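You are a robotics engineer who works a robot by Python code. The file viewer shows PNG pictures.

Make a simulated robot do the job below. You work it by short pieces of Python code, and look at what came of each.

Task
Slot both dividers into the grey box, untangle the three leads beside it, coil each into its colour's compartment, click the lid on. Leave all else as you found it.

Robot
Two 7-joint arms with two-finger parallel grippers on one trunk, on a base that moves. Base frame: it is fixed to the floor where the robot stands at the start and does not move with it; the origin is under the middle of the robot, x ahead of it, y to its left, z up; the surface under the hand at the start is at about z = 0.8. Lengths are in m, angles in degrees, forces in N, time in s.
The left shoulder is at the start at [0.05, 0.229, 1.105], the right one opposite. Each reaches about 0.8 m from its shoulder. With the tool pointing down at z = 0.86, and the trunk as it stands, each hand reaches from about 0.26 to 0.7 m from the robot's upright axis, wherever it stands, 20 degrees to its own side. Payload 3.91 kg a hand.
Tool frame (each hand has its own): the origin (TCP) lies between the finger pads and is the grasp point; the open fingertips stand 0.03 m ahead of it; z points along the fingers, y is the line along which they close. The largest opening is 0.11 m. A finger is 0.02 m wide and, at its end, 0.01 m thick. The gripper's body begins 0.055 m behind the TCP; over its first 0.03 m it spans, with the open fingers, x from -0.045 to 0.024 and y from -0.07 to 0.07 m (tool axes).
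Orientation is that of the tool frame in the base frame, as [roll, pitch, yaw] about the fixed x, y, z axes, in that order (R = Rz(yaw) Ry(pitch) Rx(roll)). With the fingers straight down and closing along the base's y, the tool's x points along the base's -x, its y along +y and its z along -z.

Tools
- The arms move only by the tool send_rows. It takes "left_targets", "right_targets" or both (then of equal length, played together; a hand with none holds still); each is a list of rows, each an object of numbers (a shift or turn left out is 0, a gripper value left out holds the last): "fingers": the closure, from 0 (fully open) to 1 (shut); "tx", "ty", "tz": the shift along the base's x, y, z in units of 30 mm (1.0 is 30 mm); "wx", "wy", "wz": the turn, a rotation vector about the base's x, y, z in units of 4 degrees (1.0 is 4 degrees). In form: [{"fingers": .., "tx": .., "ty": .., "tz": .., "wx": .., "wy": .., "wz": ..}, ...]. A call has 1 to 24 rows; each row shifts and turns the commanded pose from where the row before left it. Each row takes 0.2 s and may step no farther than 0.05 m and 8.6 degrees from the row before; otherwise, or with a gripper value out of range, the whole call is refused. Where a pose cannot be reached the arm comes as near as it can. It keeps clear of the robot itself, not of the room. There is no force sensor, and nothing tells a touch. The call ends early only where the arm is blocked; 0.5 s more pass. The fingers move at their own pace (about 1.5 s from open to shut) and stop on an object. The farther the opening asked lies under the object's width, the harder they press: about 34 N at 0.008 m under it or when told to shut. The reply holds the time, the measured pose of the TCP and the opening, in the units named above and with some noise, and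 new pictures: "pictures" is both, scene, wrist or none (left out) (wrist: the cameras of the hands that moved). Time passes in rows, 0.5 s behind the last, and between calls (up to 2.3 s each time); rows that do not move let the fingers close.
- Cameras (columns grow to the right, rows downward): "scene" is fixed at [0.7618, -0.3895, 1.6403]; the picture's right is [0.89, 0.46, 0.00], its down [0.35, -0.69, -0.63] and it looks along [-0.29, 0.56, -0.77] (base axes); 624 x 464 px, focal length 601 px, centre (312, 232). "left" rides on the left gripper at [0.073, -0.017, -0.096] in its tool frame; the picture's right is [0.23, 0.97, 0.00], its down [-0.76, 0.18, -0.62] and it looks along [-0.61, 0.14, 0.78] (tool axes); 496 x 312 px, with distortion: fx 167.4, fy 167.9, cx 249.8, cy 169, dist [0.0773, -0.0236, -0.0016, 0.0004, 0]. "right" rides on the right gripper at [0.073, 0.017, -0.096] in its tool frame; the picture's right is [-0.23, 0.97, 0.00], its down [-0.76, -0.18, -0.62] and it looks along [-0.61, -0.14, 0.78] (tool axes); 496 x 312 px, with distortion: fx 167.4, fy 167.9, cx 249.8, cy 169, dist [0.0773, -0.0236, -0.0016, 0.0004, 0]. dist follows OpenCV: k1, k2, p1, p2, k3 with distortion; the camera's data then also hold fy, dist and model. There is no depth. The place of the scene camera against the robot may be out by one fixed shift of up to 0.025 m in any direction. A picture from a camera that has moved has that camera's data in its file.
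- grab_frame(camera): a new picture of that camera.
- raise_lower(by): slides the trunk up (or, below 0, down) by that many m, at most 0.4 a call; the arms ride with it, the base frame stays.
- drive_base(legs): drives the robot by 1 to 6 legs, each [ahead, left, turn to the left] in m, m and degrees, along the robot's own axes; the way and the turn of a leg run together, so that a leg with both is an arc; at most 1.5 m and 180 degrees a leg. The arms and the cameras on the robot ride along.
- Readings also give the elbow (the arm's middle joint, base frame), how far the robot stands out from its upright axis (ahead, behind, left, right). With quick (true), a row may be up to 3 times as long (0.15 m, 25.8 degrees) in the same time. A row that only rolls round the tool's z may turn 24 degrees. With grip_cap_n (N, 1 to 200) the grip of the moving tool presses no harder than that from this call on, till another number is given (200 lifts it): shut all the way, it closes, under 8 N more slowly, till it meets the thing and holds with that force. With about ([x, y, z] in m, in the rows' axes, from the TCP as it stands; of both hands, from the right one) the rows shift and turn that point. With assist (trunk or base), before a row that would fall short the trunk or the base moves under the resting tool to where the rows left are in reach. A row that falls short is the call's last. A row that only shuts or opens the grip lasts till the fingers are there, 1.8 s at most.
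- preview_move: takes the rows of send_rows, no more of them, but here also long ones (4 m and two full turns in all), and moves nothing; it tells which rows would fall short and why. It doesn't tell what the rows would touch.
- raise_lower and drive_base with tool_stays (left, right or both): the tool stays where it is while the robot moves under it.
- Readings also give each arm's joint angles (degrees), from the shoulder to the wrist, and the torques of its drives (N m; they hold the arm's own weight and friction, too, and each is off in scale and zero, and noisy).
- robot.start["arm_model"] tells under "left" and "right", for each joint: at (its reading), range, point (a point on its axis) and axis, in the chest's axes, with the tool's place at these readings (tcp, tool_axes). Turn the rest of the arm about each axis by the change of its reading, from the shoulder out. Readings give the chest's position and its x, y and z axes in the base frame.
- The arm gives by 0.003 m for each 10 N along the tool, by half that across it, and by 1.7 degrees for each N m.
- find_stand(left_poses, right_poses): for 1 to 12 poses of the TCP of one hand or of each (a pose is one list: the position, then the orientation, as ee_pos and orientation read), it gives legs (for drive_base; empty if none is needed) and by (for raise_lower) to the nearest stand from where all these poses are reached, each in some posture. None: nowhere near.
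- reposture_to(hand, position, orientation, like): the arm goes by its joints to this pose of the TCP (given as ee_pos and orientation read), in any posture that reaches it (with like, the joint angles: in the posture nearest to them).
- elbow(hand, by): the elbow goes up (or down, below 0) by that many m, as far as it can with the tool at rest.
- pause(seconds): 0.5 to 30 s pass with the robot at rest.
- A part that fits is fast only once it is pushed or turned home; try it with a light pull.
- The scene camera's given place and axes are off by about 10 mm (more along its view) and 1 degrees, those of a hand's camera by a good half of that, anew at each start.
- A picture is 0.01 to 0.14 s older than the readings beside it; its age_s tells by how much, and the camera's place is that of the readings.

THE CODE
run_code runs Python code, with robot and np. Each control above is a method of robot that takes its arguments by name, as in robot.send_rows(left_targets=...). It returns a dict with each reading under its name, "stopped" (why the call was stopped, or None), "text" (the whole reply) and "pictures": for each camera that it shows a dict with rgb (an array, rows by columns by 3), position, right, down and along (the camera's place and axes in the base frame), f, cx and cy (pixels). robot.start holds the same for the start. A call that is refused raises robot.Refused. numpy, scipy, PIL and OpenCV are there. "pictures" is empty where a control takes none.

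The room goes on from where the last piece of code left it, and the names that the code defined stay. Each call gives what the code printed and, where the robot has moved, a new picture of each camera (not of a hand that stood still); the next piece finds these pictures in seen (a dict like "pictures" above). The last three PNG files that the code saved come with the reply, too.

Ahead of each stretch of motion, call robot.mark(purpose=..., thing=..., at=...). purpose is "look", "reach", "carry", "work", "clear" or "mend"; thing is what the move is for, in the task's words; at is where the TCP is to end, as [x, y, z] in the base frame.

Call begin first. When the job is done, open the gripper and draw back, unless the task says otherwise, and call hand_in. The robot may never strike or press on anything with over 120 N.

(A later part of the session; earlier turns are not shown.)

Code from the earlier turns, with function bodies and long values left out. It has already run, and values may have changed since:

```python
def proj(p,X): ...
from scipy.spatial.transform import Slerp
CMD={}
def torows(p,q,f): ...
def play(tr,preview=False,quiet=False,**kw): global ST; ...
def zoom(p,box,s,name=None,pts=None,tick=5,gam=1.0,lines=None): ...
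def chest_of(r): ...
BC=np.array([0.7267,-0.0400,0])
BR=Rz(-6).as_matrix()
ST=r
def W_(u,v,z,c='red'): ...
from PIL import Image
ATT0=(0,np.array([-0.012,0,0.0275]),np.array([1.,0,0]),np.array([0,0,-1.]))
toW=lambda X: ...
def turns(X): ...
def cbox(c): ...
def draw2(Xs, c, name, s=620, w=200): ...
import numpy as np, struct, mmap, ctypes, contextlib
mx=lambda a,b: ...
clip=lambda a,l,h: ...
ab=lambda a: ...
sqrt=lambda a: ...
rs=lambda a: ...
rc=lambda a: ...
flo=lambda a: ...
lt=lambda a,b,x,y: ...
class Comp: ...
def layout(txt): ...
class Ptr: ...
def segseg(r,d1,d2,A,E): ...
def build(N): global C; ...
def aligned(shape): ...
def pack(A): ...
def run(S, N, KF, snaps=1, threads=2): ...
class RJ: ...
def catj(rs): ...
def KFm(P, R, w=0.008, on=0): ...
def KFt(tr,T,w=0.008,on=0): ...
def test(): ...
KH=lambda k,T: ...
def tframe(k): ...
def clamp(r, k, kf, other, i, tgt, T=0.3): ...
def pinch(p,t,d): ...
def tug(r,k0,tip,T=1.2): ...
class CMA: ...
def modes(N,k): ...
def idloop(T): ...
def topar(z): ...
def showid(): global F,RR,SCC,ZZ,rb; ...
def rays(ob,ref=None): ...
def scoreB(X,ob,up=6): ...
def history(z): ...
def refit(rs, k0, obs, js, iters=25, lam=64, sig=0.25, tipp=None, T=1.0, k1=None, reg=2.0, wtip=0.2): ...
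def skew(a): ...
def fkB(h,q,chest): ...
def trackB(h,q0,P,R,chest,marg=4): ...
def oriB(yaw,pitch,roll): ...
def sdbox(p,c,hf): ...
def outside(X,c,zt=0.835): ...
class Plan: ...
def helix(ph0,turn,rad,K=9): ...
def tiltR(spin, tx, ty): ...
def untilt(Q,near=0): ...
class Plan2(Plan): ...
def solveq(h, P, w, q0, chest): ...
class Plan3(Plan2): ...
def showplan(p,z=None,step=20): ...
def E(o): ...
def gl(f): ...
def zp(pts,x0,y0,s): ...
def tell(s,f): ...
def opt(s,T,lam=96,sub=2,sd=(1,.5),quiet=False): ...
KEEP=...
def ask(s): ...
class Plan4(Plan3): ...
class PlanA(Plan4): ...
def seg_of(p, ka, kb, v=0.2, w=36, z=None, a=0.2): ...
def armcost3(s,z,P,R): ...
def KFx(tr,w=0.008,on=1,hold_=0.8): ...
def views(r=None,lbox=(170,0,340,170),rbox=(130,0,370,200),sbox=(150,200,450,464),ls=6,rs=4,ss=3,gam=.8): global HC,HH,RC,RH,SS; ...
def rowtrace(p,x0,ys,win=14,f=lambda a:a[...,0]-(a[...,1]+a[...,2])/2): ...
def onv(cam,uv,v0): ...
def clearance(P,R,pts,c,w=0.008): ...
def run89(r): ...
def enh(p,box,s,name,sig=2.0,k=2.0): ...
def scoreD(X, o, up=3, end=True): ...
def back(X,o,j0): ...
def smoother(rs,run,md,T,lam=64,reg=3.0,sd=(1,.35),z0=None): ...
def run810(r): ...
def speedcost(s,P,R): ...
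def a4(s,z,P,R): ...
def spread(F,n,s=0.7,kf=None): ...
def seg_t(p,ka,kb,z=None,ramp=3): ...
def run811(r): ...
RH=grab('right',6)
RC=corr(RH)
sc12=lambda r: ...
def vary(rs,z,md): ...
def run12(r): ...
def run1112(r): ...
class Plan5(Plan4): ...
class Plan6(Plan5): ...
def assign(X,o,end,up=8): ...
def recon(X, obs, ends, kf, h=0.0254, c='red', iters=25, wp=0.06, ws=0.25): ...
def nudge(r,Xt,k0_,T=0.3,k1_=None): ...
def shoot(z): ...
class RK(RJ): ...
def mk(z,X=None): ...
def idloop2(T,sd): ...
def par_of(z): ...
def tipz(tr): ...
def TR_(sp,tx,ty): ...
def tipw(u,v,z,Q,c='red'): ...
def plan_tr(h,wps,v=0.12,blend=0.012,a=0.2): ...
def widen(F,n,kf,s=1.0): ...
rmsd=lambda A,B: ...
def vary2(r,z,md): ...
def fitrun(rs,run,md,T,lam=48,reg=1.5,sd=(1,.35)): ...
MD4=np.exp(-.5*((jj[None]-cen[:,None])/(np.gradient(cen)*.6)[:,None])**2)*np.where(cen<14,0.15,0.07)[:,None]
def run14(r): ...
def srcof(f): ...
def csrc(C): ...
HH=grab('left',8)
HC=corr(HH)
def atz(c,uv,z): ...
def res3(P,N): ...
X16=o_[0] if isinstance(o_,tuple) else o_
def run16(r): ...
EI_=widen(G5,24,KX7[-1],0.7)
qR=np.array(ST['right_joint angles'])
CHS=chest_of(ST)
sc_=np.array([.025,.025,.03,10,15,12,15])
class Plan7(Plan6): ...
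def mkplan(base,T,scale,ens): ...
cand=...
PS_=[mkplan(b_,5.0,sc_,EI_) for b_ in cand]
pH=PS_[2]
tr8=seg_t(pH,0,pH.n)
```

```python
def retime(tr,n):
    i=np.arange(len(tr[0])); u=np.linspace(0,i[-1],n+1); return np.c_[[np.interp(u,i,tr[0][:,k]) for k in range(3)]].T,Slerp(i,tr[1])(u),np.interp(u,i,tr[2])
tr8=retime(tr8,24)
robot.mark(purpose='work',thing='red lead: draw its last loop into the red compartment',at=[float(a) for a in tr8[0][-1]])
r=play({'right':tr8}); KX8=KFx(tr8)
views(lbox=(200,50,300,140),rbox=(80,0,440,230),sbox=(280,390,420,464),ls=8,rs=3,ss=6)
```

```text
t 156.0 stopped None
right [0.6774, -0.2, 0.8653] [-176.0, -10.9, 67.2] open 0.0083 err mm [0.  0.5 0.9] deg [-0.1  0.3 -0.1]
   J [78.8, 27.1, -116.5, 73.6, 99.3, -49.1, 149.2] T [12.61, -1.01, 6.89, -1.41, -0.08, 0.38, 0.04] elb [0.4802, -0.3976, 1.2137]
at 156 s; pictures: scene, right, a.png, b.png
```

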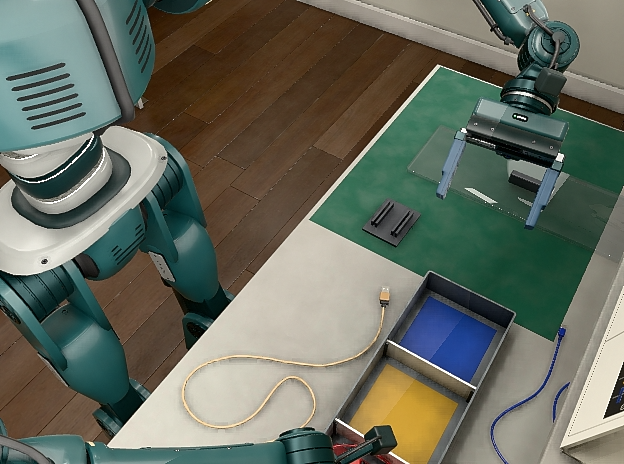

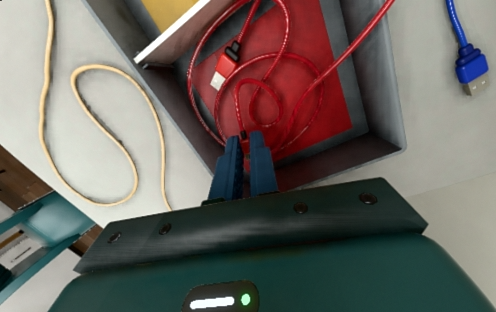

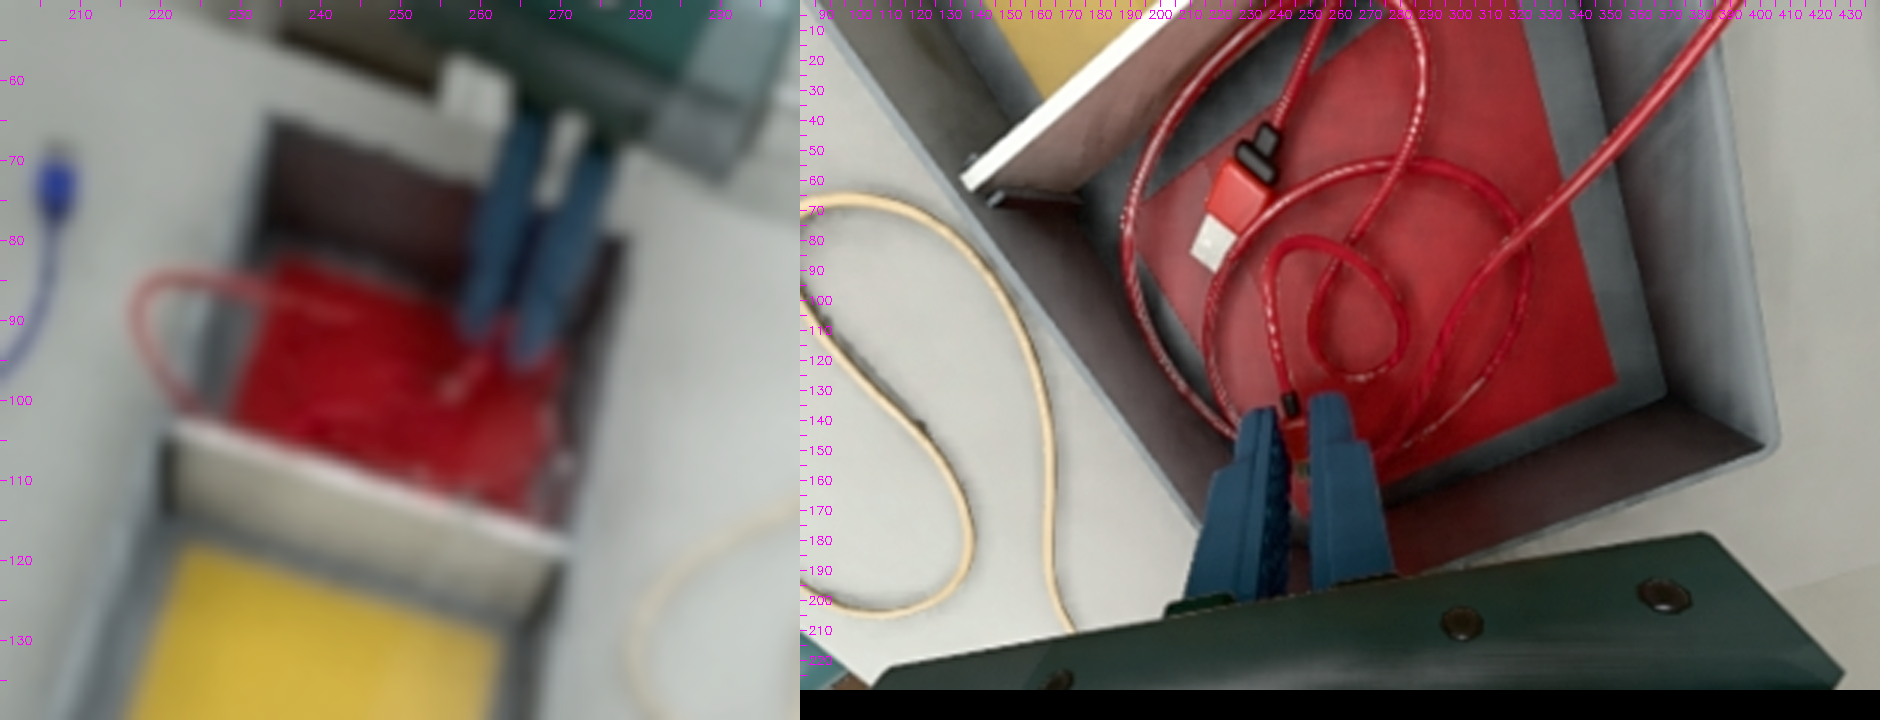

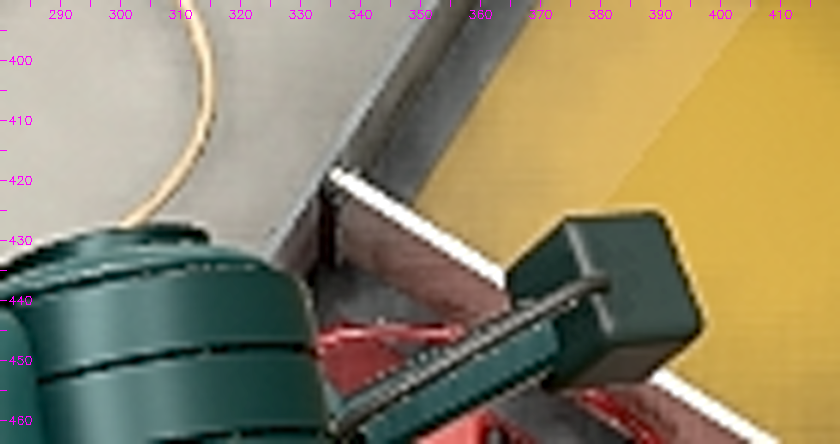

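```python
R17,L17=RH,HH
ptsR=zp([(1290,400),(1275,330),(1270,275),(1285,248),(1315,240),(1360,262),(1395,305),(1400,345),(1380,372),(1350,378),(1320,355),(1315,315),(1335,265),(1370,215),(1405,160),(1423,90),(1420,35),(1400,0),(1285,0),(1210,65),(1155,145),(1127,230),(1140,320),(1185,395),(1230,435),(1400,448),(1470,400),(1515,330),(1527,260),(1500,200),(1450,168),(1390,160),(1320,180),(1255,230),(1215,300),(1210,360),(1235,420),(1385,450),(1420,400),(1445,340),(1480,275),(1550,205),(1640,115),(1735,0),(1330,0),(1300,65),(1275,125),(1205,265)],80-800/3,0,3)
ptsL=zp([(340,310),(240,285),(190,275),(150,285),(137,320),(160,365),(195,410)],200,50,8)
OB17=[(RC,ptsR),(HC,ptsL)]; RB17=rays(OB17)
zz=[.838,.842,.848,.852,.85,.84,.825,.812,.806,.805,.805,.806,.808,.81,.812,.815,.82,.825,.83,.828,.824,.82,.815,.81,.807,.805,.805,.805,.805,.805,.806,.807,.809,.812,.812,.812,.812,.818,.822,.827,.833,.84,.846,.852]
G_=[toW(X16[0])*0+CMD['right'][0]+CMD['right'][1].apply(ATT0[1])]+[atz(RC,uv,z) for uv,z in zip(ptsR,zz)]
G_+=[atz(HC,ptsL[3],.855),atz(HC,ptsL[5],.852),atz(HC,ptsL[6],.848)]+[atz(RC,uv,z) for uv,z in zip(ptsR[44:],[.818,.81,.807,.806])]
G_=(np.array(G_)-BC)@BR; print(np.round(G_-cbox('red')*[1,1,0],3).tolist(),np.linalg.norm(np.diff(G_,axis=0),axis=1).sum())
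X17,e_=recon(res3(G_,42),RB17,[True,False],KX8[-1],wp=0.1); print(e_); print(np.round(X17-cbox('red')*[1,1,0],3).tolist())
EJ=EI_.pick(np.arange(24)); EJ.run(KX8); print(rmsd(EJ.X,X17).round())
def ov2(X,name='a.png',rb=(60,0,460,230),lb=(205,60,290,130)):
    ims=[zoom(RH,rb,3,lines=[proj(RC,toW(X))]),zoom(HH,lb,9,lines=[proj(HC,toW(X))])]
    H_=max(t.shape[0] for t in ims); Image.fromarray(np.hstack([np.pad(t,((0,H_-t.shape[0]),(0,0),(0,0))) for t in ims])).save(name)
ov2(X17); draw2(np.array([np.vstack([X17[None],EJ.X[:8]])]),'red','b.png',s=900,w=220)
```

```text
[[-0.036, -0.029, 0.835], [-0.031, -0.009, 0.838], [-0.024, 0.009, 0.842], [-0.018, 0.021, 0.848], [-0.011, 0.023, 0.852], [-0.005, 0.022, 0.85], [0.001, 0.013, 0.84], [0.005, -0.002, 0.825], [0.001, -0.015, 0.812], [-0.008, -0.021, 0.806], [-0.018, -0.018, 0.805], [-0.023, -0.007, 0.805], [-0.019, 0.005, 0.806], [-0.006, 0.014, 0.808], [0.008, 0.02, 0.81], [0.021, 0.027, 0.812], [0.029, 0.037, 0.815], [0.032, 0.045, 0.82], [0.029, 0.052, 0.825], [0.008, 0.063, 0.83], [-0.012, 0.063, 0.828], [-0.033, 0.059, 0.824], [-0.052, 0.049, 0.82], [-0.066, 0.03, 0.815], [-0.07, 0.004, 0.81], [-0.065, -0.016, 0.807], [-0.013, -0.048, 0.805], [0.014, -0.043, 0.805], [0.034, -0.029, 0.805], [0.042, -0.012, 0.805], [0.04, 0.006, 0.805], [0.031, 0.019, 0.806], [0.018, 0.029, 0.807], [-0.001, 0.034, 0.809], [-0.022, 0.033, 0.812], [-0.043, 0.023, 0.812], [-0.054, 0.01, 0.812], [-0.058, -0.011, 0.812], [-0.016, -0.042, 0.818], [0.0, -0.03, 0.822], [0.013, -0.016, 0.827], [0.026, -0.005, 0.833], [0.042, 0.002, 0.84], [0.058, 0.009, 0.846], [0.072, 0.017, 0.852], [0.086, 0.03, 0.855], [0.075, 0.057, 0.852], [0.061, 0.066, 0.848], [0.017, 0.061, 0.818], [0.006, 0.057, 0.81], [-0.006, 0.051, 0.807], [-0.042, 0.033, 0.806]] 1.0480062262310144
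Traceback (most recent call last):
  File "code172", line 9, in <module>
    X17,e_=recon(res3(G_,42),RB17,[True,False],KX8[-1],wp=0.1); print(e_); print(np.round(X17-cbox('red')*[1,1,0],3).tolist())
    ^^^^^^
ValueError: too many values to unpack (expected 2)
at 156 s; pictures: none, as the robot has not moved
```

```python
o_=recon(res3(G_,42),RB17,[True,False],KX8[-1],wp=0.1); X17=o_[0]; print(o_[1]); print(np.round(X17-cbox('red')*[1,1,0],3).tolist())
EJ=EI_.pick(np.arange(24)); EJ.run(KX8); print(rmsd(EJ.X,X17).round())
def ov2(X,name='a.png',rb=(60,0,460,230),lb=(205,60,290,130)):
    ims=[zoom(RH,rb,3,lines=[proj(RC,toW(X))]),zoom(HH,lb,9,lines=[proj(HC,toW(X))])]
    H_=max(t.shape[0] for t in ims); Image.fromarray(np.hstack([np.pad(t,((0,H_-t.shape[0]),(0,0),(0,0))) for t in ims])).save(name)
ov2(X17); draw2(np.array([np.vstack([X17[None],EJ.X[:8]])]),'red','b.png',s=900,w=220)
```

```text
[0.7 0.9]
[[-0.036, -0.029, 0.835], [-0.029, -0.005, 0.84], [-0.021, 0.018, 0.85], [-0.002, 0.023, 0.865], [0.007, 0.0, 0.864], [-0.004, -0.014, 0.847], [-0.02, -0.009, 0.827], [-0.017, 0.008, 0.809], [0.005, 0.02, 0.805], [0.027, 0.03, 0.814], [0.031, 0.047, 0.832], [0.012, 0.058, 0.844], [-0.014, 0.058, 0.846], [-0.038, 0.052, 0.84], [-0.057, 0.037, 0.831], [-0.066, 0.016, 0.822], [-0.065, -0.009, 0.815], [-0.053, -0.03, 0.81], [-0.032, -0.045, 0.807], [-0.007, -0.049, 0.805], [0.017, -0.042, 0.805], [0.037, -0.026, 0.807], [0.043, -0.002, 0.809], [0.031, 0.02, 0.811], [0.009, 0.033, 0.811], [-0.016, 0.036, 0.811], [-0.04, 0.027, 0.811], [-0.056, 0.008, 0.812], [-0.058, -0.017, 0.815], [-0.042, -0.037, 0.82], [-0.018, -0.04, 0.826], [0.003, -0.026, 0.83], [0.02, -0.008, 0.834], [0.042, 0.003, 0.841], [0.065, 0.011, 0.849], [0.083, 0.027, 0.857], [0.084, 0.052, 0.86], [0.067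, 0.069, 0.856], [0.044, 0.071, 0.846], [0.023, 0.062, 0.834], [0.003, 0.052, 0.822], [-0.019, 0.042, 0.813], [-0.042, 0.033, 0.806]]
[35. 40. 38. 35. 33. 39. 30. 36. 32. 33. 35. 38. 31. 38. 33. 34. 29. 39. 34. 37. 37. 31. 32. 31.]
at 156 s; pictures: a.png, b.png
```

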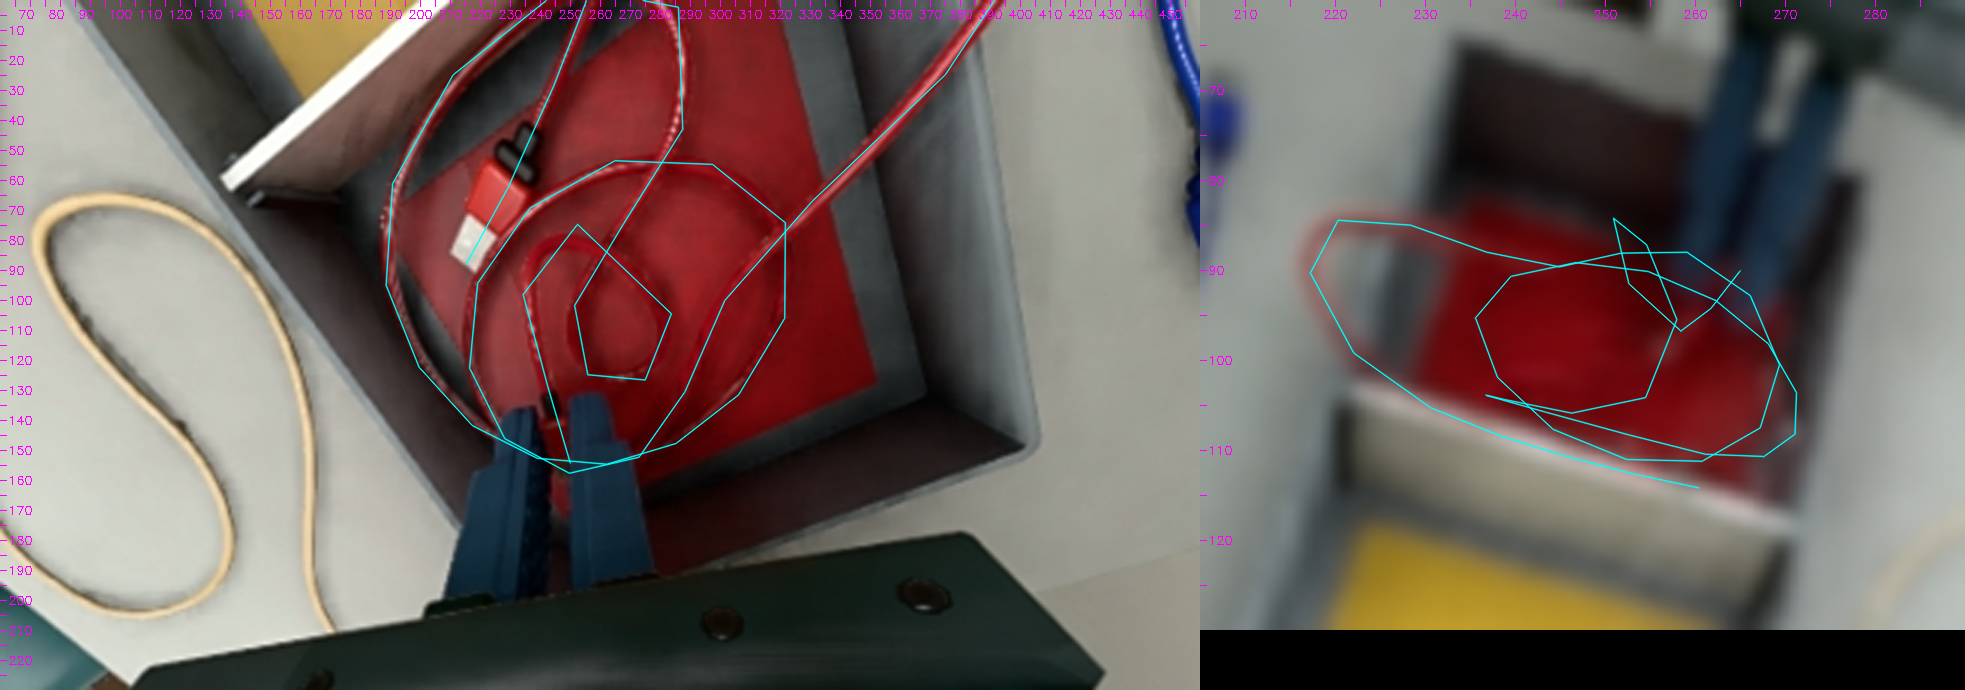

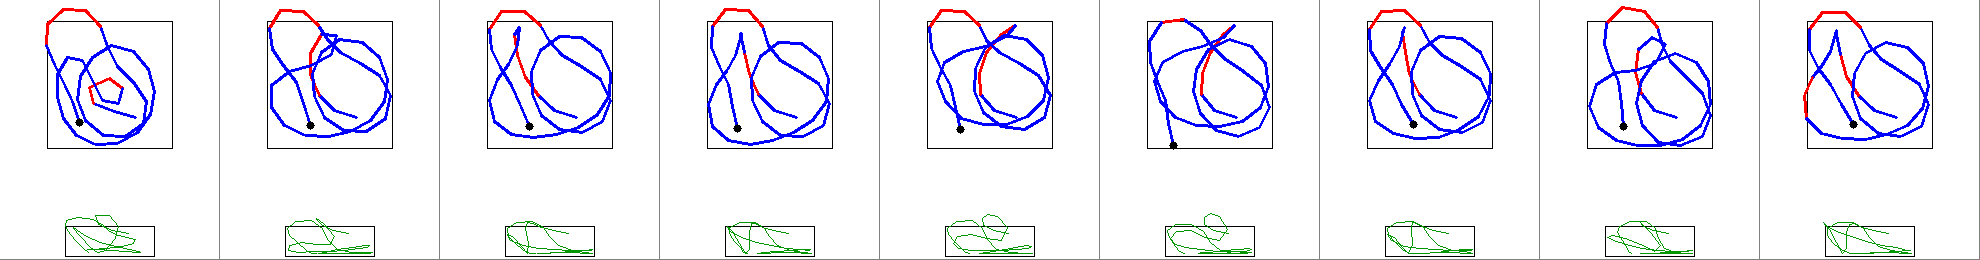

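```python
def run17(r):
    nudge(r,X16,KX8[0],.1); r.run(KH(KX8[0],.3)); sc=[rmsd(r.X,X16)]; r.run(KX8); sc.append(rmsd(r.X,X17)); nudge(r,X17,KX8[-1],.4); r.run(KH(KX8[-1],1.0)); sc.append(rmsd(r.X,X17)); return np.array(sc).T,np.array([1,1,1.5])
G6,zg6=fitrun(EI_.pick([0,1,3,4,6,8]),run17,MD4,200,reg=1.0)
def release(r,kf,w=0.024,up=0.1):
    r=r.pick(np.arange(len(r.S))); r.free(0); k=KH(kf,2.5); k[:,12]=np.interp(range(len(k)),[0,4],[.008,w]); k[:,2]+=np.interp(range(len(k)),[10,30],[0,up]); r.run(k); return r
r_=release(G6,KX8[-1])
draw2(np.array([np.vstack([X17[None],G6.X]),np.vstack([X17[None],r_.X])]),'red','a.png',s=900,w=220)
print(turns(G6.X).round(1),turns(r_.X).round(1))
```

```text
iterations 49
13.0 [ 5. 22.  9.] [0.411 0.014 1.377 0.007 0.579 0.359 1.37 ] 1.2
13.4 [ 6. 22.  9.] [0.412 0.011 1.31  0.    0.341 0.443 1.142] 2.4
12.9 [ 7. 19.  9.] [0.452 0.009 1.211 0.002 0.441 0.54  0.255] 3.5
12.1 [ 6. 19.  8.] [0.471 0.012 1.746 0.005 0.318 0.499 1.769] 3.4
13.2 [ 5. 22. 10.] [0.453 0.015 1.28  0.026 0.604 0.893 1.372] 0.9
15.6 [ 5. 26. 13.] [0.469 0.019 1.44  0.    0.681 0.776 1.437] 1.7
[1.3 1.4 1.3 1.4 1.3 1.4] [2.3 1.3 2.7 2.3 1.4 1.3]
at 156 s; pictures: a.png
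```

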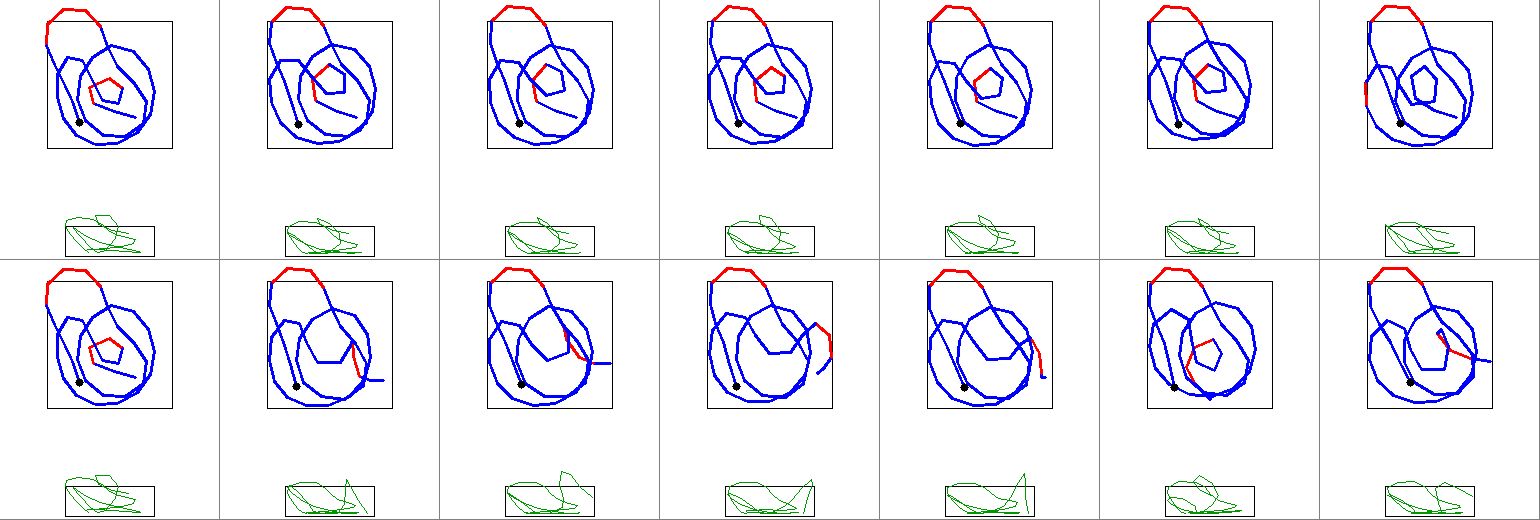

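```python
EK=widen(G6,24,KX8[-1],0.7); print(rmsd(EK.X,X17).round())
qR=np.array(ST['right_joint angles']); CHS=chest_of(ST)
def mk8(base,T):
    p=mkplan(base,T,sc_,EK); p.mask[32:41]=0.1; p.zend=0.90; p.wn=0.3; return p
cand=[[[-0.02,0.0,0.875,-116,105,-52,155],[0.0,0.02,0.855,-116,110,-55,160]],
      [[-0.03,-0.03,0.90,-116,115,-55,158],[-0.04,0.0,0.88,-116,125,-60,162]],
      [[0.0,-0.02,0.89,-116,100,-50,140],[0.02,-0.02,0.86,-116,100,-50,120]]]
PS_=[mk8(b_,2.6) for b_ in cand]
for p in PS_:
    p.opt(80,lam=64,sub=3,sd=(1.2,.3)); showplan(p)
draw2(np.array([p.S[-1,0][:9] for p in PS_]),'red','a.png',s=900,w=220)
```

```text
[ 9.  9.  9.  8. 10. 13.  9. 11.  9.  9. 11. 13.  9. 11.  9.  8. 10. 13.  9. 10.  9.  9. 10. 13.]
it 52 med 1.19 | mean: 1.06 arm 0.12 [ 3  2  3  4  8  2  3  2  2  5 12  2  2  2  3  4] [2.3 2.3 2.3 2.3 2.3 2.3 2.2 2.3 2.3 2.2]
0 [-0.032 -0.023  0.864] [-112.   -1.   12.] [  79.   27. -116.   74.   99.  -49.  149.]
20 [0.028 0.024 0.91 ] [-101.    4.    2.] [  82.   13. -113.   60.   93.  -60.  143.]
40 [-0.03  -0.017  0.897] [-92.  -7. -11.] [  76.   16. -106.   65.   84.  -80.  138.]
52 [-0.065 -0.047  0.887] [-90. -12. -15.] [  73.   21. -104.   71.   81.  -86.  137.]
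clear 0.005 at 52 lim [0. 0. 0. 0. 0. 0. 0.]
it 48 med 1.43 | mean: 1.16 arm 0.10 [5 4 6 6 8 2 6 3 4 5 7 2 6 3 5 4] [2.3 2.3 2.2 1.3 2.5 2.3 2.2 2.3 2.2 2.4]
0 [-0.032 -0.023  0.864] [-112.   -1.   12.] [  79.   27. -116.   74.   99.  -49.  149.]
20 [ 0.026 -0.002  0.944] [-114.    8.   19.] [  87.   27. -116.   73.  106.  -44.  147.]
40 [-0.026 -0.032  0.915] [-109.   -4.   15.] [  90.   27. -127.   75.  120.  -48.  136.]
52 [-0.064 -0.053  0.89 ] [-107.  -12.   12.] [  90.   26. -132.   75.  124.  -52.  131.]
clear 0.004 at 52 lim [0. 0. 0. 0. 0. 0. 0.]
it 55 med 1.19 | mean: 1.06 arm 0.13 [2 2 3 4 4 3 2 2 2 5 7 5 2 2 4 4] [2.2 2.3 2.3 2.3 2.3 2.3 2.2 2.3 2.3 2.2]
0 [-0.032 -0.023  0.864] [-112.   -1.   12.] [  79.   27. -116.   74.   99.  -49.  149.]
20 [0.048 0.04  0.942] [-99.  11.  12.] [  87.   16. -117.   65.  101.  -47.  139.]
40 [-0.013 -0.007  0.91 ] [-92.  -5.   2.] [  87.   17. -123.   66.  108.  -61.  129.]
52 [-0.063 -0.042  0.887] [-92. -16.  -2.] [  85.   20. -125.   69.  111.  -67.  127.]
clear 0.006 at 52 lim [0. 0. 0. 0. 0. 0. 0.]
at 156 s; pictures: a.png
```

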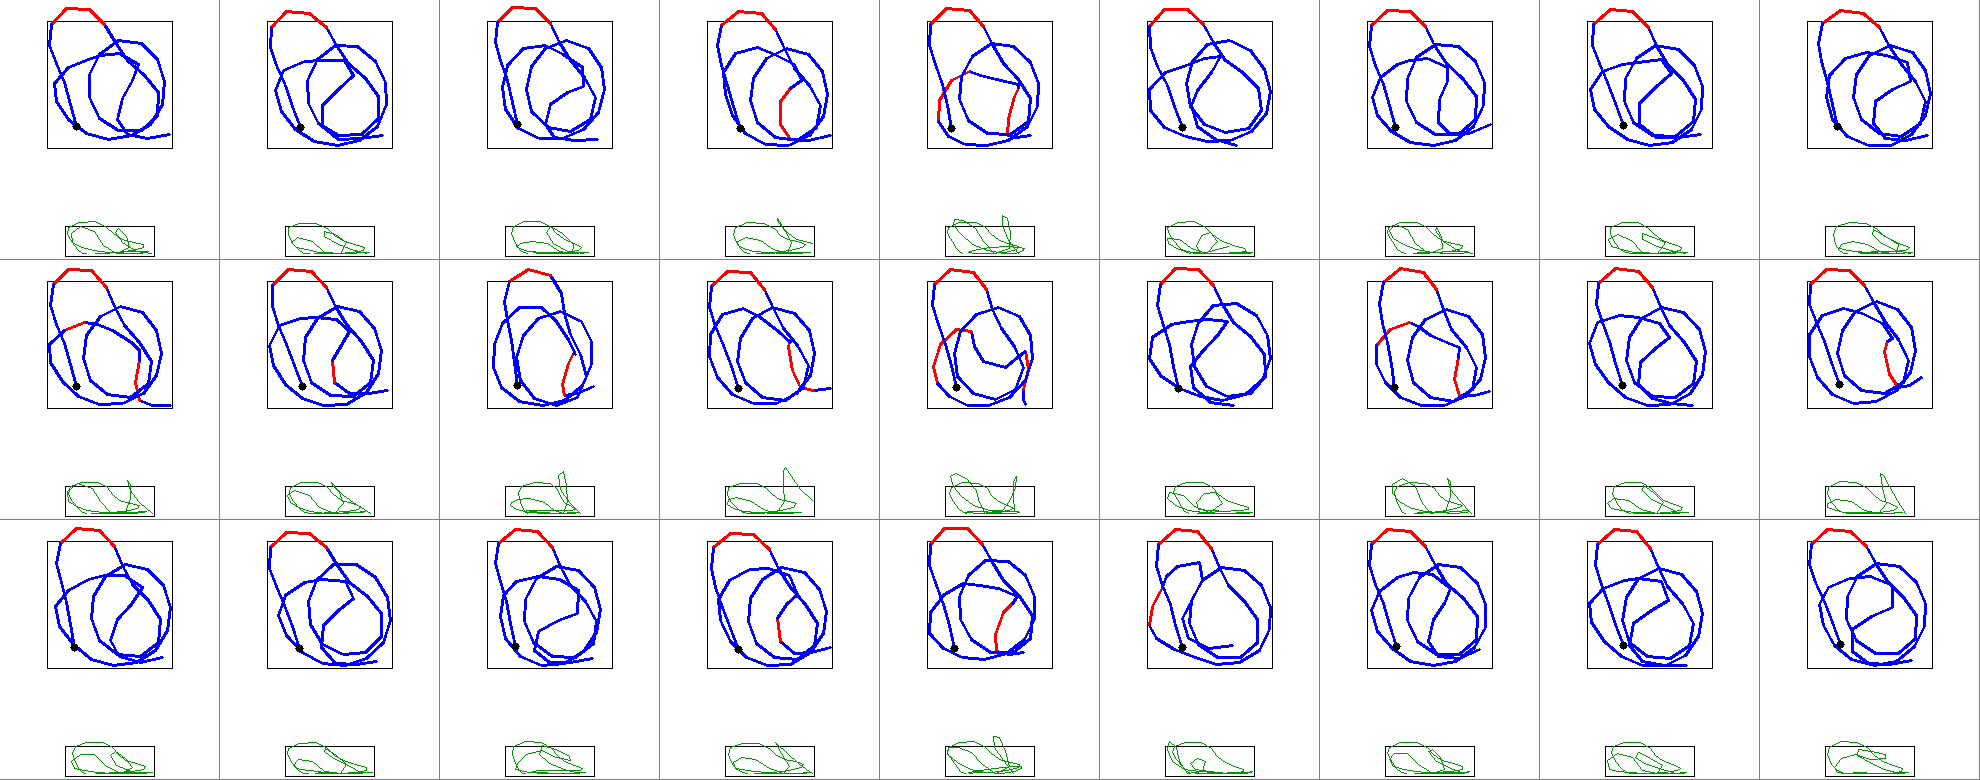

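```python
pI=PS_[2]; tr9=seg_t(pI,0,pI.n); print(tipz(tr9).round(3))
r=robot.preview_move(right_targets=torows(*tr9)); print(r['text'])
if 'every row' in r['text']:
    robot.mark(purpose='work',thing='red lead: lay its last turn in the red compartment',at=[float(a) for a in tr9[0][-1]])
    r=play({'right':tr9}); KX9=KFx(tr9)
    views(lbox=(200,50,300,140),rbox=(80,0,440,230),sbox=(280,390,420,464),ls=8,rs=3,ss=6)
```

```text
[[-0.022 -0.03   0.832]
 [-0.017 -0.027  0.836]
 [-0.001 -0.016  0.848]
 [-0.004  0.006  0.867]
 [ 0.022  0.024  0.89 ]
 [ 0.04   0.038  0.909]
 [ 0.048  0.044  0.92 ]
 [ 0.044  0.041  0.921]
 [ 0.029  0.028  0.912]
 [ 0.004  0.008  0.898]
 [-0.001 -0.015  0.879]
 [-0.031 -0.035  0.865]
 [-0.052 -0.028  0.857]
 [-0.058 -0.032  0.855]]
every row is in reach
t 159.1 stopped None
right [0.6438, -0.2159, 0.8885] [-163.8, 0.9, 88.0] open 0.0083 err mm [-1.1 -0.1  1.2] deg [-0.3  0.2 -0.3]
   J [81.6, 21.9, -118.1, 69.1, 105.1, -70.8, 129.4] T [13.43, -0.83, 6.1, -1.64, -0.08, -0.09, 0.1] elb [0.4939, -0.3722, 1.2286]
at 159 s; pictures: scene, right, a.png, b.png
```

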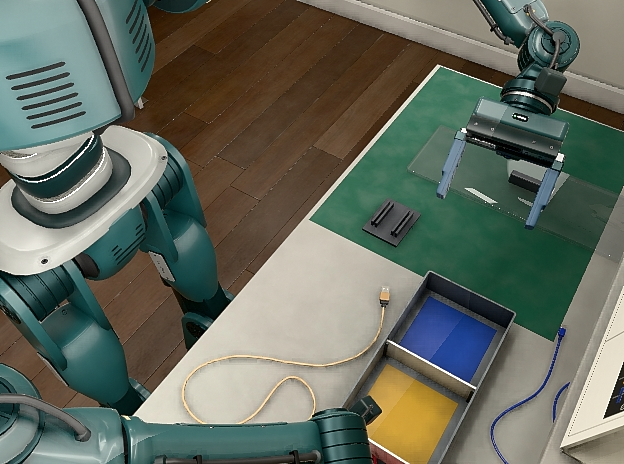

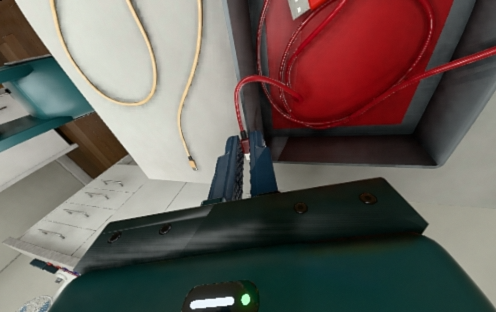

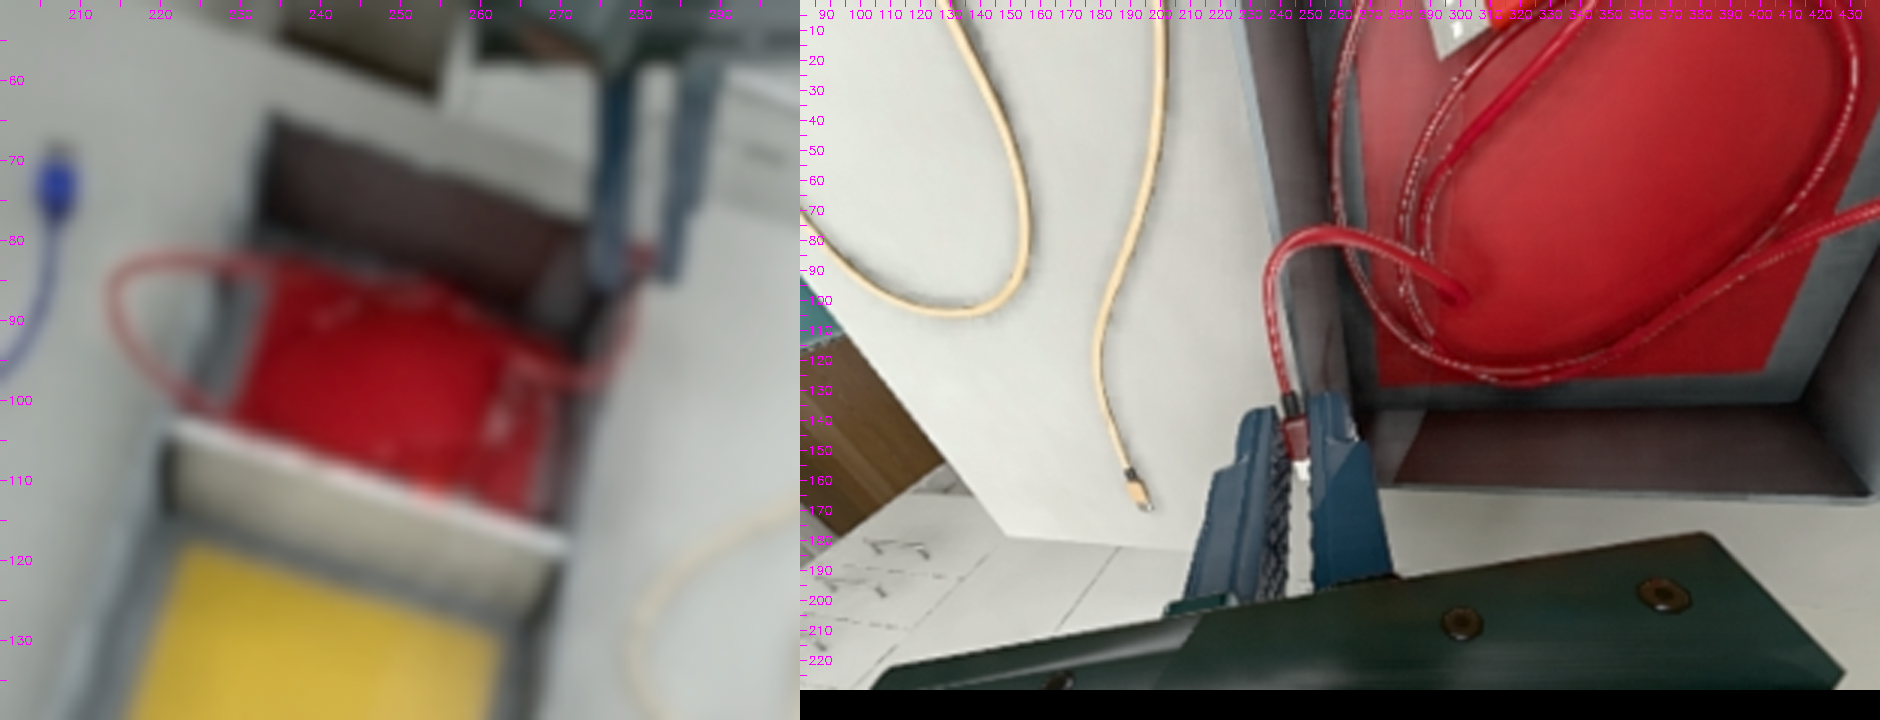

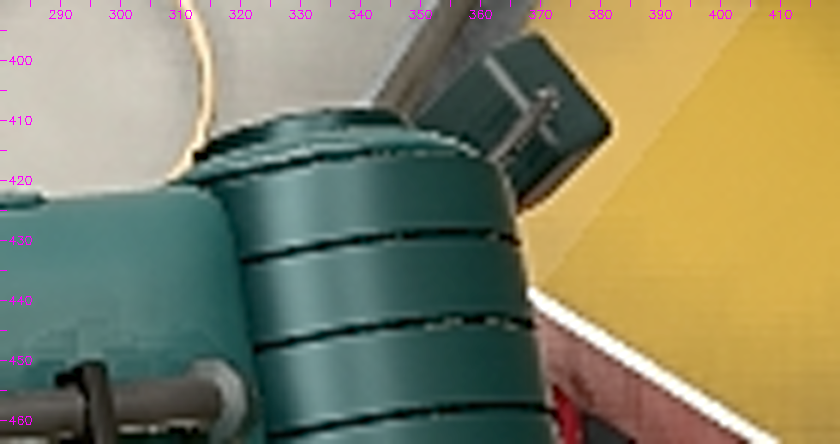

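```python
R18,L18=RH,HH
ptsR=zp([(1288,398),(1274,330),(1272,275),(1290,243),(1325,233),(1380,250),(1430,278),(1460,298),(1430,285),(1424,240),(1435,185),(1480,125),(1540,55),(1590,0),(1360,0),(1337,90),(1337,190),(1360,280),(1420,350),(1520,375),(1620,345),(1720,280),(1790,210),(1850,90),(1840,0),(1520,25),(1460,80),(1410,170),(1405,270),(1440,345),(1530,383),(1650,325),(1800,245),(1880,208)],80-800/3,0,3)+[(494,53),(296,12)]
ptsL=zp([(640,260),(625,335),(590,380),(540,372),(515,360)],200,50,8)+zp([(320,270),(240,260),(170,262),(125,275),(112,305),(135,355),(200,405)],200,50,8)
OB18=[(RC,ptsR),(HC,ptsL)]; RB18=rays(OB18)
zz=[.86,.861,.86,.858,.853,.845,.835,.822,.812,.81,.812,.818,.824,.83,.825,.82,.815,.812,.81,.808,.806,.805,.805,.806,.808,.81,.808,.806,.806,.808,.812,.82,.828,.833,.845]
G_=[CMD['right'][0]+CMD['right'][1].apply(ATT0[1])]+[atz(RC,uv,z) for uv,z in zip(ptsR,zz)]
G_.insert(15,W_(-0.01,0.06,0.835)); G_.insert(27,W_(0.0,0.05,0.81))
G_+=[atz(HC,ptsL[-4],.857),atz(HC,ptsL[-2],.853),atz(HC,ptsL[-1],.848)]+list(toW(X17[-4:]))
G_=(np.array(G_)-BC)@BR; print(np.round(G_-cbox('red')*[1,1,0],3).tolist(),np.linalg.norm(np.diff(G_,axis=0),axis=1).sum())
o_=recon(res3(G_,42),RB18,[True,False],KX9[-1],wp=0.1); X18=o_[0]; print(o_[1]); print(np.round(X18-cbox('red')*[1,1,0],3).tolist())
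EJ=EK.pick(np.arange(24)); EJ.run(KX9); print(rmsd(EJ.X,X18).round())
ov2(X18,rb=(150,0,496,200)); 
EL=EJ.pick(np.arange(24)); nudge(EL,X18,KX9[-1],.4); EL.run(KH(KX9[-1],1.0)); r_=release(EL,KX9[-1])
draw2(np.array([np.vstack([X18[None],E_.X[:8]]) for E_ in (EJ,EL,r_)]),'red','b.png',s=900,w=220)
```

```text
[[-0.07, -0.055, 0.861], [-0.073, -0.033, 0.86], [-0.073, -0.014, 0.861], [-0.071, -0.002, 0.86], [-0.066, 0.004, 0.858], [-0.059, 0.004, 0.853], [-0.048, -0.003, 0.845], [-0.037, -0.013, 0.835], [-0.03, -0.024, 0.822], [-0.039, -0.023, 0.812], [-0.041, -0.011, 0.81], [-0.038, 0.003, 0.812], [-0.027, 0.014, 0.818], [-0.016, 0.025, 0.824], [-0.008, 0.031, 0.83], [-0.01, 0.06, 0.835], [-0.053, 0.04, 0.825], [-0.061, 0.026, 0.82], [-0.065, 0.006, 0.815], [-0.061, -0.019, 0.812], [-0.043, -0.044, 0.81], [-0.01, -0.056, 0.808], [0.017, -0.048, 0.806], [0.037, -0.032, 0.805], [0.047, -0.016, 0.805], [0.049, 0.007, 0.806], [0.04, 0.023, 0.808], [-0.0, 0.05, 0.81], [-0.02, 0.03, 0.81], [-0.033, 0.023, 0.808], [-0.045, 0.006, 0.806], [-0.048, -0.02, 0.806], [-0.036, -0.044, 0.808], [-0.007, -0.057, 0.812], [0.02, -0.036, 0.82], [0.042, -0.017, 0.828], [0.05, -0.01, 0.833], [0.064, -0.001, 0.845], [0.094, 0.032, 0.857], [0.084, 0.058, 0.853], [0.06, 0.064, 0.848], [0.023, 0.062, 0.834], [0.003, 0.052, 0.822], [-0.019, 0.042, 0.813], [-0.042, 0.033, 0.806]] 1.0369238700846781
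[0.9 3.9]
[[-0.07, -0.055, 0.861], [-0.072, -0.029, 0.861], [-0.072, -0.005, 0.868], [-0.056, 0.011, 0.878], [-0.036, 0.001, 0.868], [-0.034, -0.011, 0.846], [-0.041, -0.006, 0.822], [-0.031, 0.011, 0.805], [-0.011, 0.027, 0.805], [0.001, 0.044, 0.82], [-0.01, 0.055, 0.84], [-0.033, 0.052, 0.848], [-0.053, 0.036, 0.844], [-0.061, 0.014, 0.834], [-0.062, -0.009, 0.823], [-0.054, -0.032, 0.815], [-0.037, -0.05, 0.809], [-0.013, -0.057, 0.806], [0.012, -0.052, 0.805], [0.033, -0.038, 0.805], [0.047, -0.016, 0.805], [0.049, 0.009, 0.806], [0.037, 0.031, 0.807], [0.014, 0.041, 0.81], [-0.011, 0.037, 0.812], [-0.033, 0.023, 0.811], [-0.047, 0.003, 0.808], [-0.048, -0.022, 0.805], [-0.037, -0.045, 0.805], [-0.016, -0.058, 0.811], [0.007, -0.05, 0.818], [0.022, -0.032, 0.825], [0.039, -0.015, 0.835], [0.059, -0.003, 0.845], [0.08, 0.009, 0.852], [0.095, 0.029, 0.855], [0.091, 0.054, 0.853], [0.07, 0.068, 0.85], [0.045, 0.071, 0.846], [0.021, 0.066, 0.841], [-0.001, 0.057, 0.831], [-0.02, 0.045, 0.82], [-0.036, 0.031, 0.805]]
[31. 26. 35. 29. 24. 27. 27. 26. 30. 29. 40. 29. 31. 27. 33. 34. 23. 27. 28. 24. 34. 30. 23. 26.]
at 159 s; pictures: a.png, b.png
```

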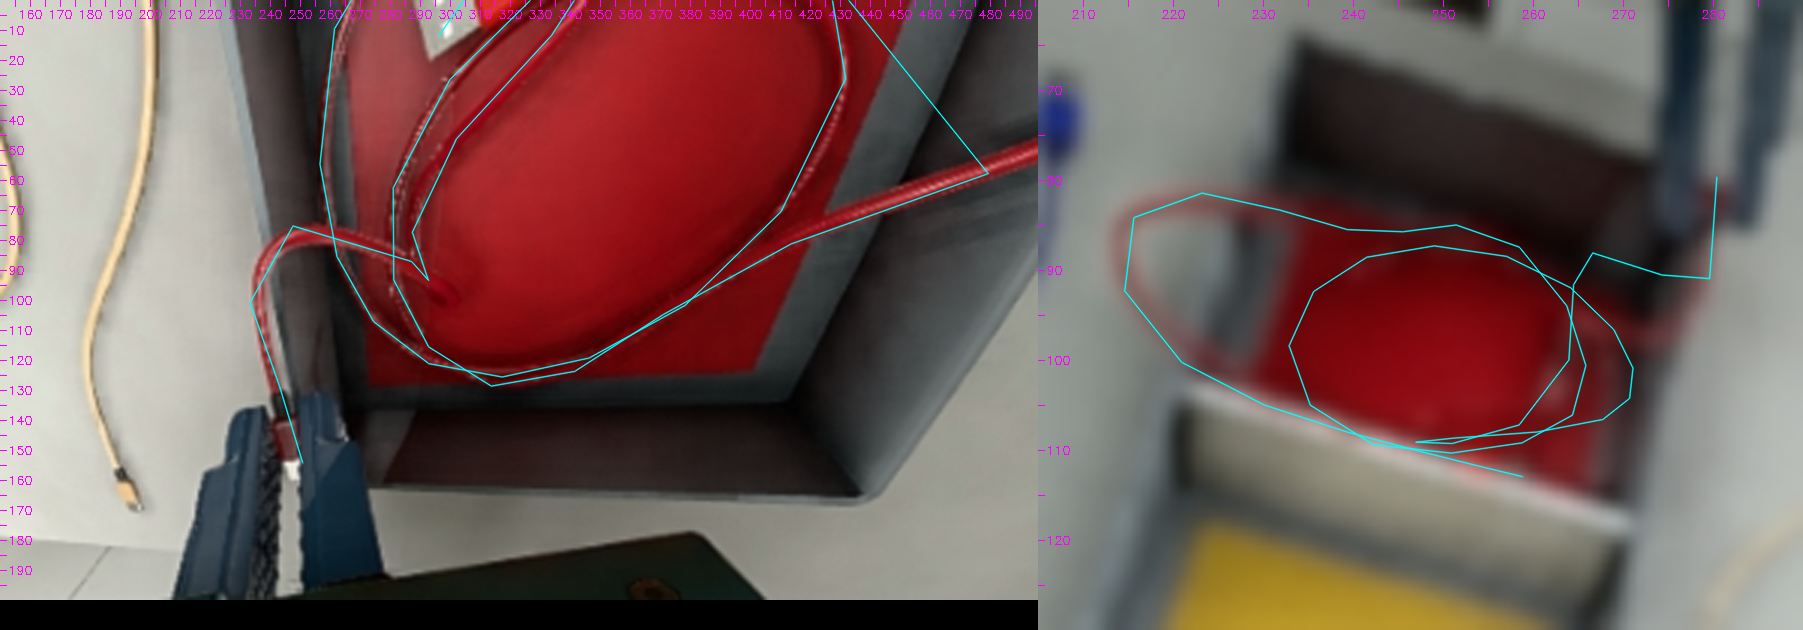

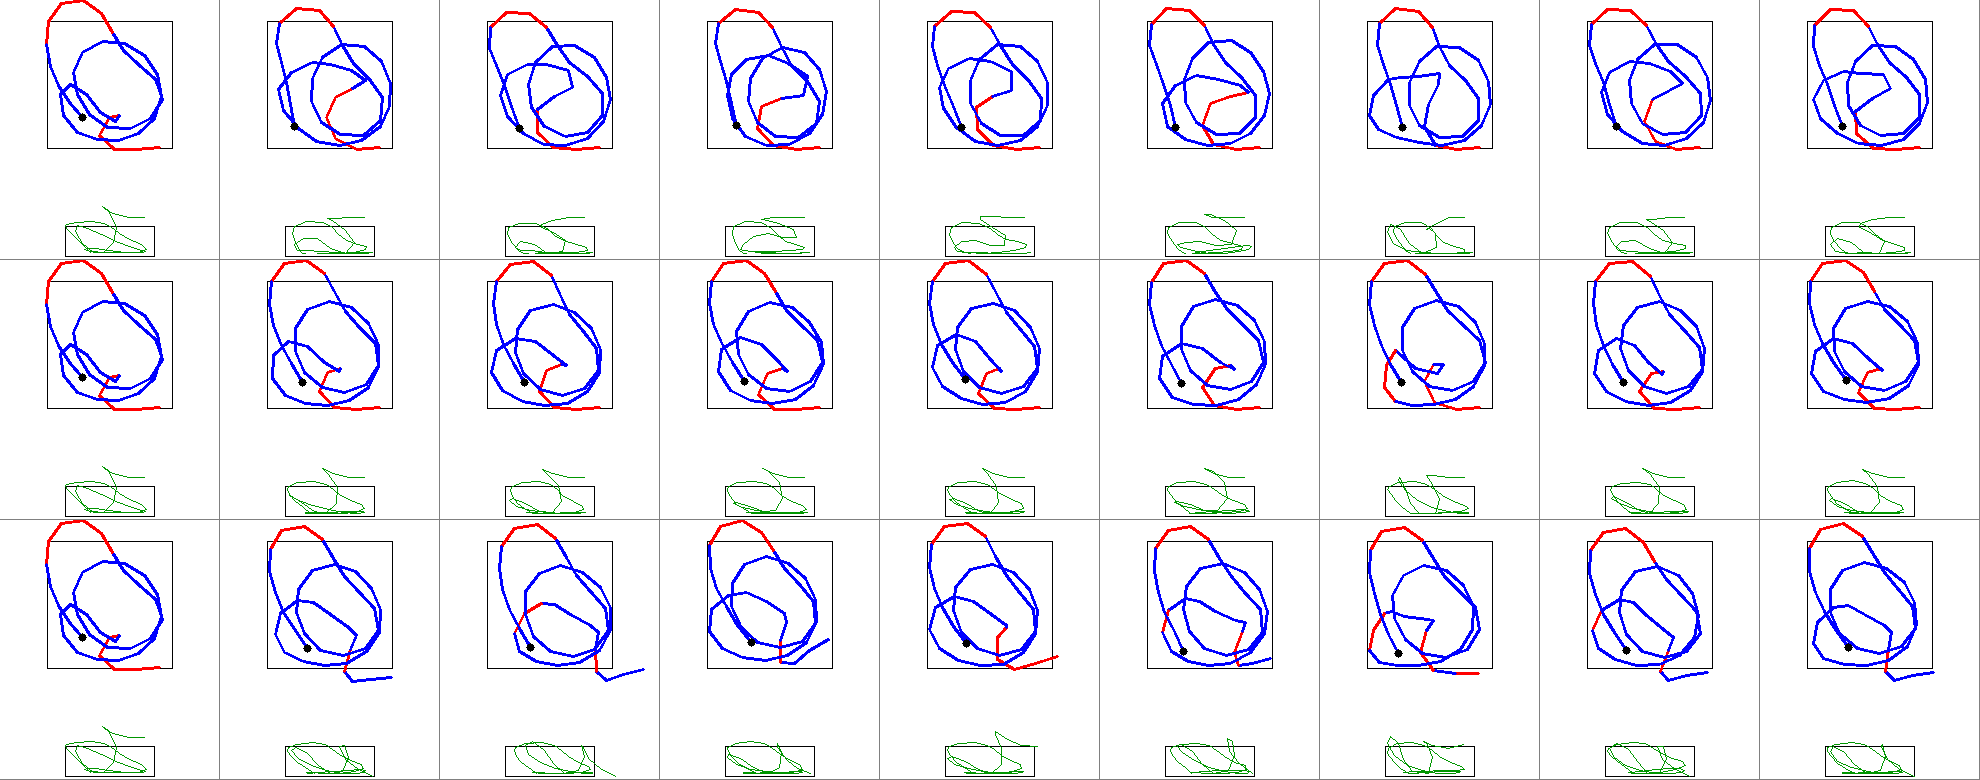

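```python
ptsL2=ptsL[:5]; 
G_[1:9]=G_[1:9]
# constrain the part by the plug with the left view as its own ordered trace
RB18b=rays([(RC,ptsR),(HC,ptsL[:5]),(HC,ptsL[5:])])
o_=recon(res3(G_,42),RB18b,[True,False,False],KX9[-1],wp=0.25); X18=o_[0]; print(o_[1]); print(np.round(X18-cbox('red')*[1,1,0],3)[:14].tolist())
def run18(r):
    nudge(r,X17,KX9[0],.1); r.run(KH(KX9[0],.3)); sc=[rmsd(r.X,X17)]; r.run(KX9); sc.append(rmsd(r.X,X18)); nudge(r,X18,KX9[-1],.4); r.run(KH(KX9[-1],1.0)); sc.append(rmsd(r.X,X18)); return np.array(sc).T,np.array([1,1,1.5])
G7,zg7=fitrun(EK.pick([0,1,2,3,4,5]),run18,MD4,120,reg=1.0)
EL=widen(G7,24,KX9[-1],0.7)
qR=np.array(ST['right_joint angles']); CHS=chest_of(ST)
def mk9(base,T):
    p=mkplan(base,T,sc_,EL); p.mask[32:41]=0.1; p.zend=0.88; p.wn=0.2; return p
cand=[[[-0.02,-0.02,0.865,-118,105,-58,129]],[[0.0,0.0,0.87,-118,105,-58,100]],[[-0.02,0.02,0.865,-118,115,-58,155]]]
PS_=[mk9(b_,1.6) for b_ in cand]
for p in PS_:
    p.opt(40,lam=48,sub=4,sd=(1.2,.3)); showplan(p)
draw2(np.array([p.S[-1,0][:9] for p in PS_]),'red','a.png',s=900,w=220)
```

```text
[1.2 4.3 3. ]
[[-0.069, -0.055, 0.861], [-0.072, -0.029, 0.861], [-0.074, -0.004, 0.863], [-0.053, 0.009, 0.862], [-0.036, -0.006, 0.851], [-0.034, -0.019, 0.83], [-0.042, -0.009, 0.809], [-0.029, 0.012, 0.805], [-0.01, 0.027, 0.813], [-0.001, 0.046, 0.828], [-0.019, 0.059, 0.839], [-0.043, 0.052, 0.836], [-0.058, 0.033, 0.826], [-0.064, 0.01, 0.818]]
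iterations 40
10.5 [ 8. 16.  6.] [0.373 0.018 1.138 0.01  0.65  0.465 1.586] 1.9
10.5 [ 9. 15.  5.] [0.53  0.017 1.975 0.    0.369 0.596 1.087] 2.2
11.7 [ 9. 16.  5.] [0.442 0.017 1.048 0.006 0.398 0.689 0.244] 2.8
10.4 [ 9. 14.  6.] [0.583 0.012 1.84  0.005 0.331 0.472 1.751] 1.0
9.8 [ 9. 15.  5.] [0.383 0.02  1.03  0.014 0.736 0.598 1.456] -0.5
12.0 [12. 16.  6.] [0.572 0.015 1.381 0.    0.944 0.602 1.138] 0.6
it 35 med 0.93 | mean: 0.92 arm 0.05 [4 3 4 5 4 3 4 3 3 5 4 3 4 3 3 5] [2.4 2.4 2.3 2.5 2.3 2.3 2.4 2.3 2.3 2.4]
0 [-0.063 -0.042  0.887] [-92. -16.  -2.] [  82.   22. -118.   69.  105.  -71.  129.]
20 [ 0.001 -0.029  0.879] [-104.   -9.    6.] [  79.   17. -116.   54.  110.  -64.  129.]
32 [ 0.032 -0.026  0.878] [-110.   -4.    9.] [  78.   15. -115.   46.  113.  -61.  129.]
clear 0.005 at 10 lim [0. 0. 0. 0. 0. 0. 0.]
it 31 med 0.91 | mean: 0.88 arm 0.05 [3 3 4 5 4 3 4 3 3 4 4 3 4 3 3 5] [2.3 2.3 2.3 2.4 2.3 2.3 2.3 2.3 2.3 2.4]
0 [-0.063 -0.042  0.887] [-92. -16.  -2.] [  82.   22. -118.   69.  105.  -71.  129.]
20 [ 0.008 -0.038  0.878] [-101.   -6.    1.] [  80.   16. -118.   55.  105.  -63.  131.]
32 [ 0.043 -0.038  0.878] [-105.   -0.    1.] [  79.   13. -119.   47.  105.  -59.  132.]
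clear 0.004 at 32 lim [0. 0. 0. 0. 0. 0. 0.]
it 29 med 0.94 | mean: 0.88 arm 0.05 [4 3 3 5 4 3 4 4 3 5 4 3 5 3 3 5] [2.3 2.3 2.3 2.3 2.3 2.3 2.3 2.2 2.3 2.3]
0 [-0.063 -0.042  0.887] [-92. -16.  -2.] [  82.   22. -118.   69.  105.  -71.  129.]
20 [ 0.007 -0.043  0.879] [-96.  -5.  -0.] [  80.   17. -117.   56.  103.  -64.  126.]
32 [ 0.041 -0.046  0.878] [-97.   0.  -0.] [  79.   15. -117.   49.  102.  -61.  125.]
clear 0.006 at 8 lim [0. 0. 0. 0. 0. 0. 0.]
at 159 s; pictures: a.png
```

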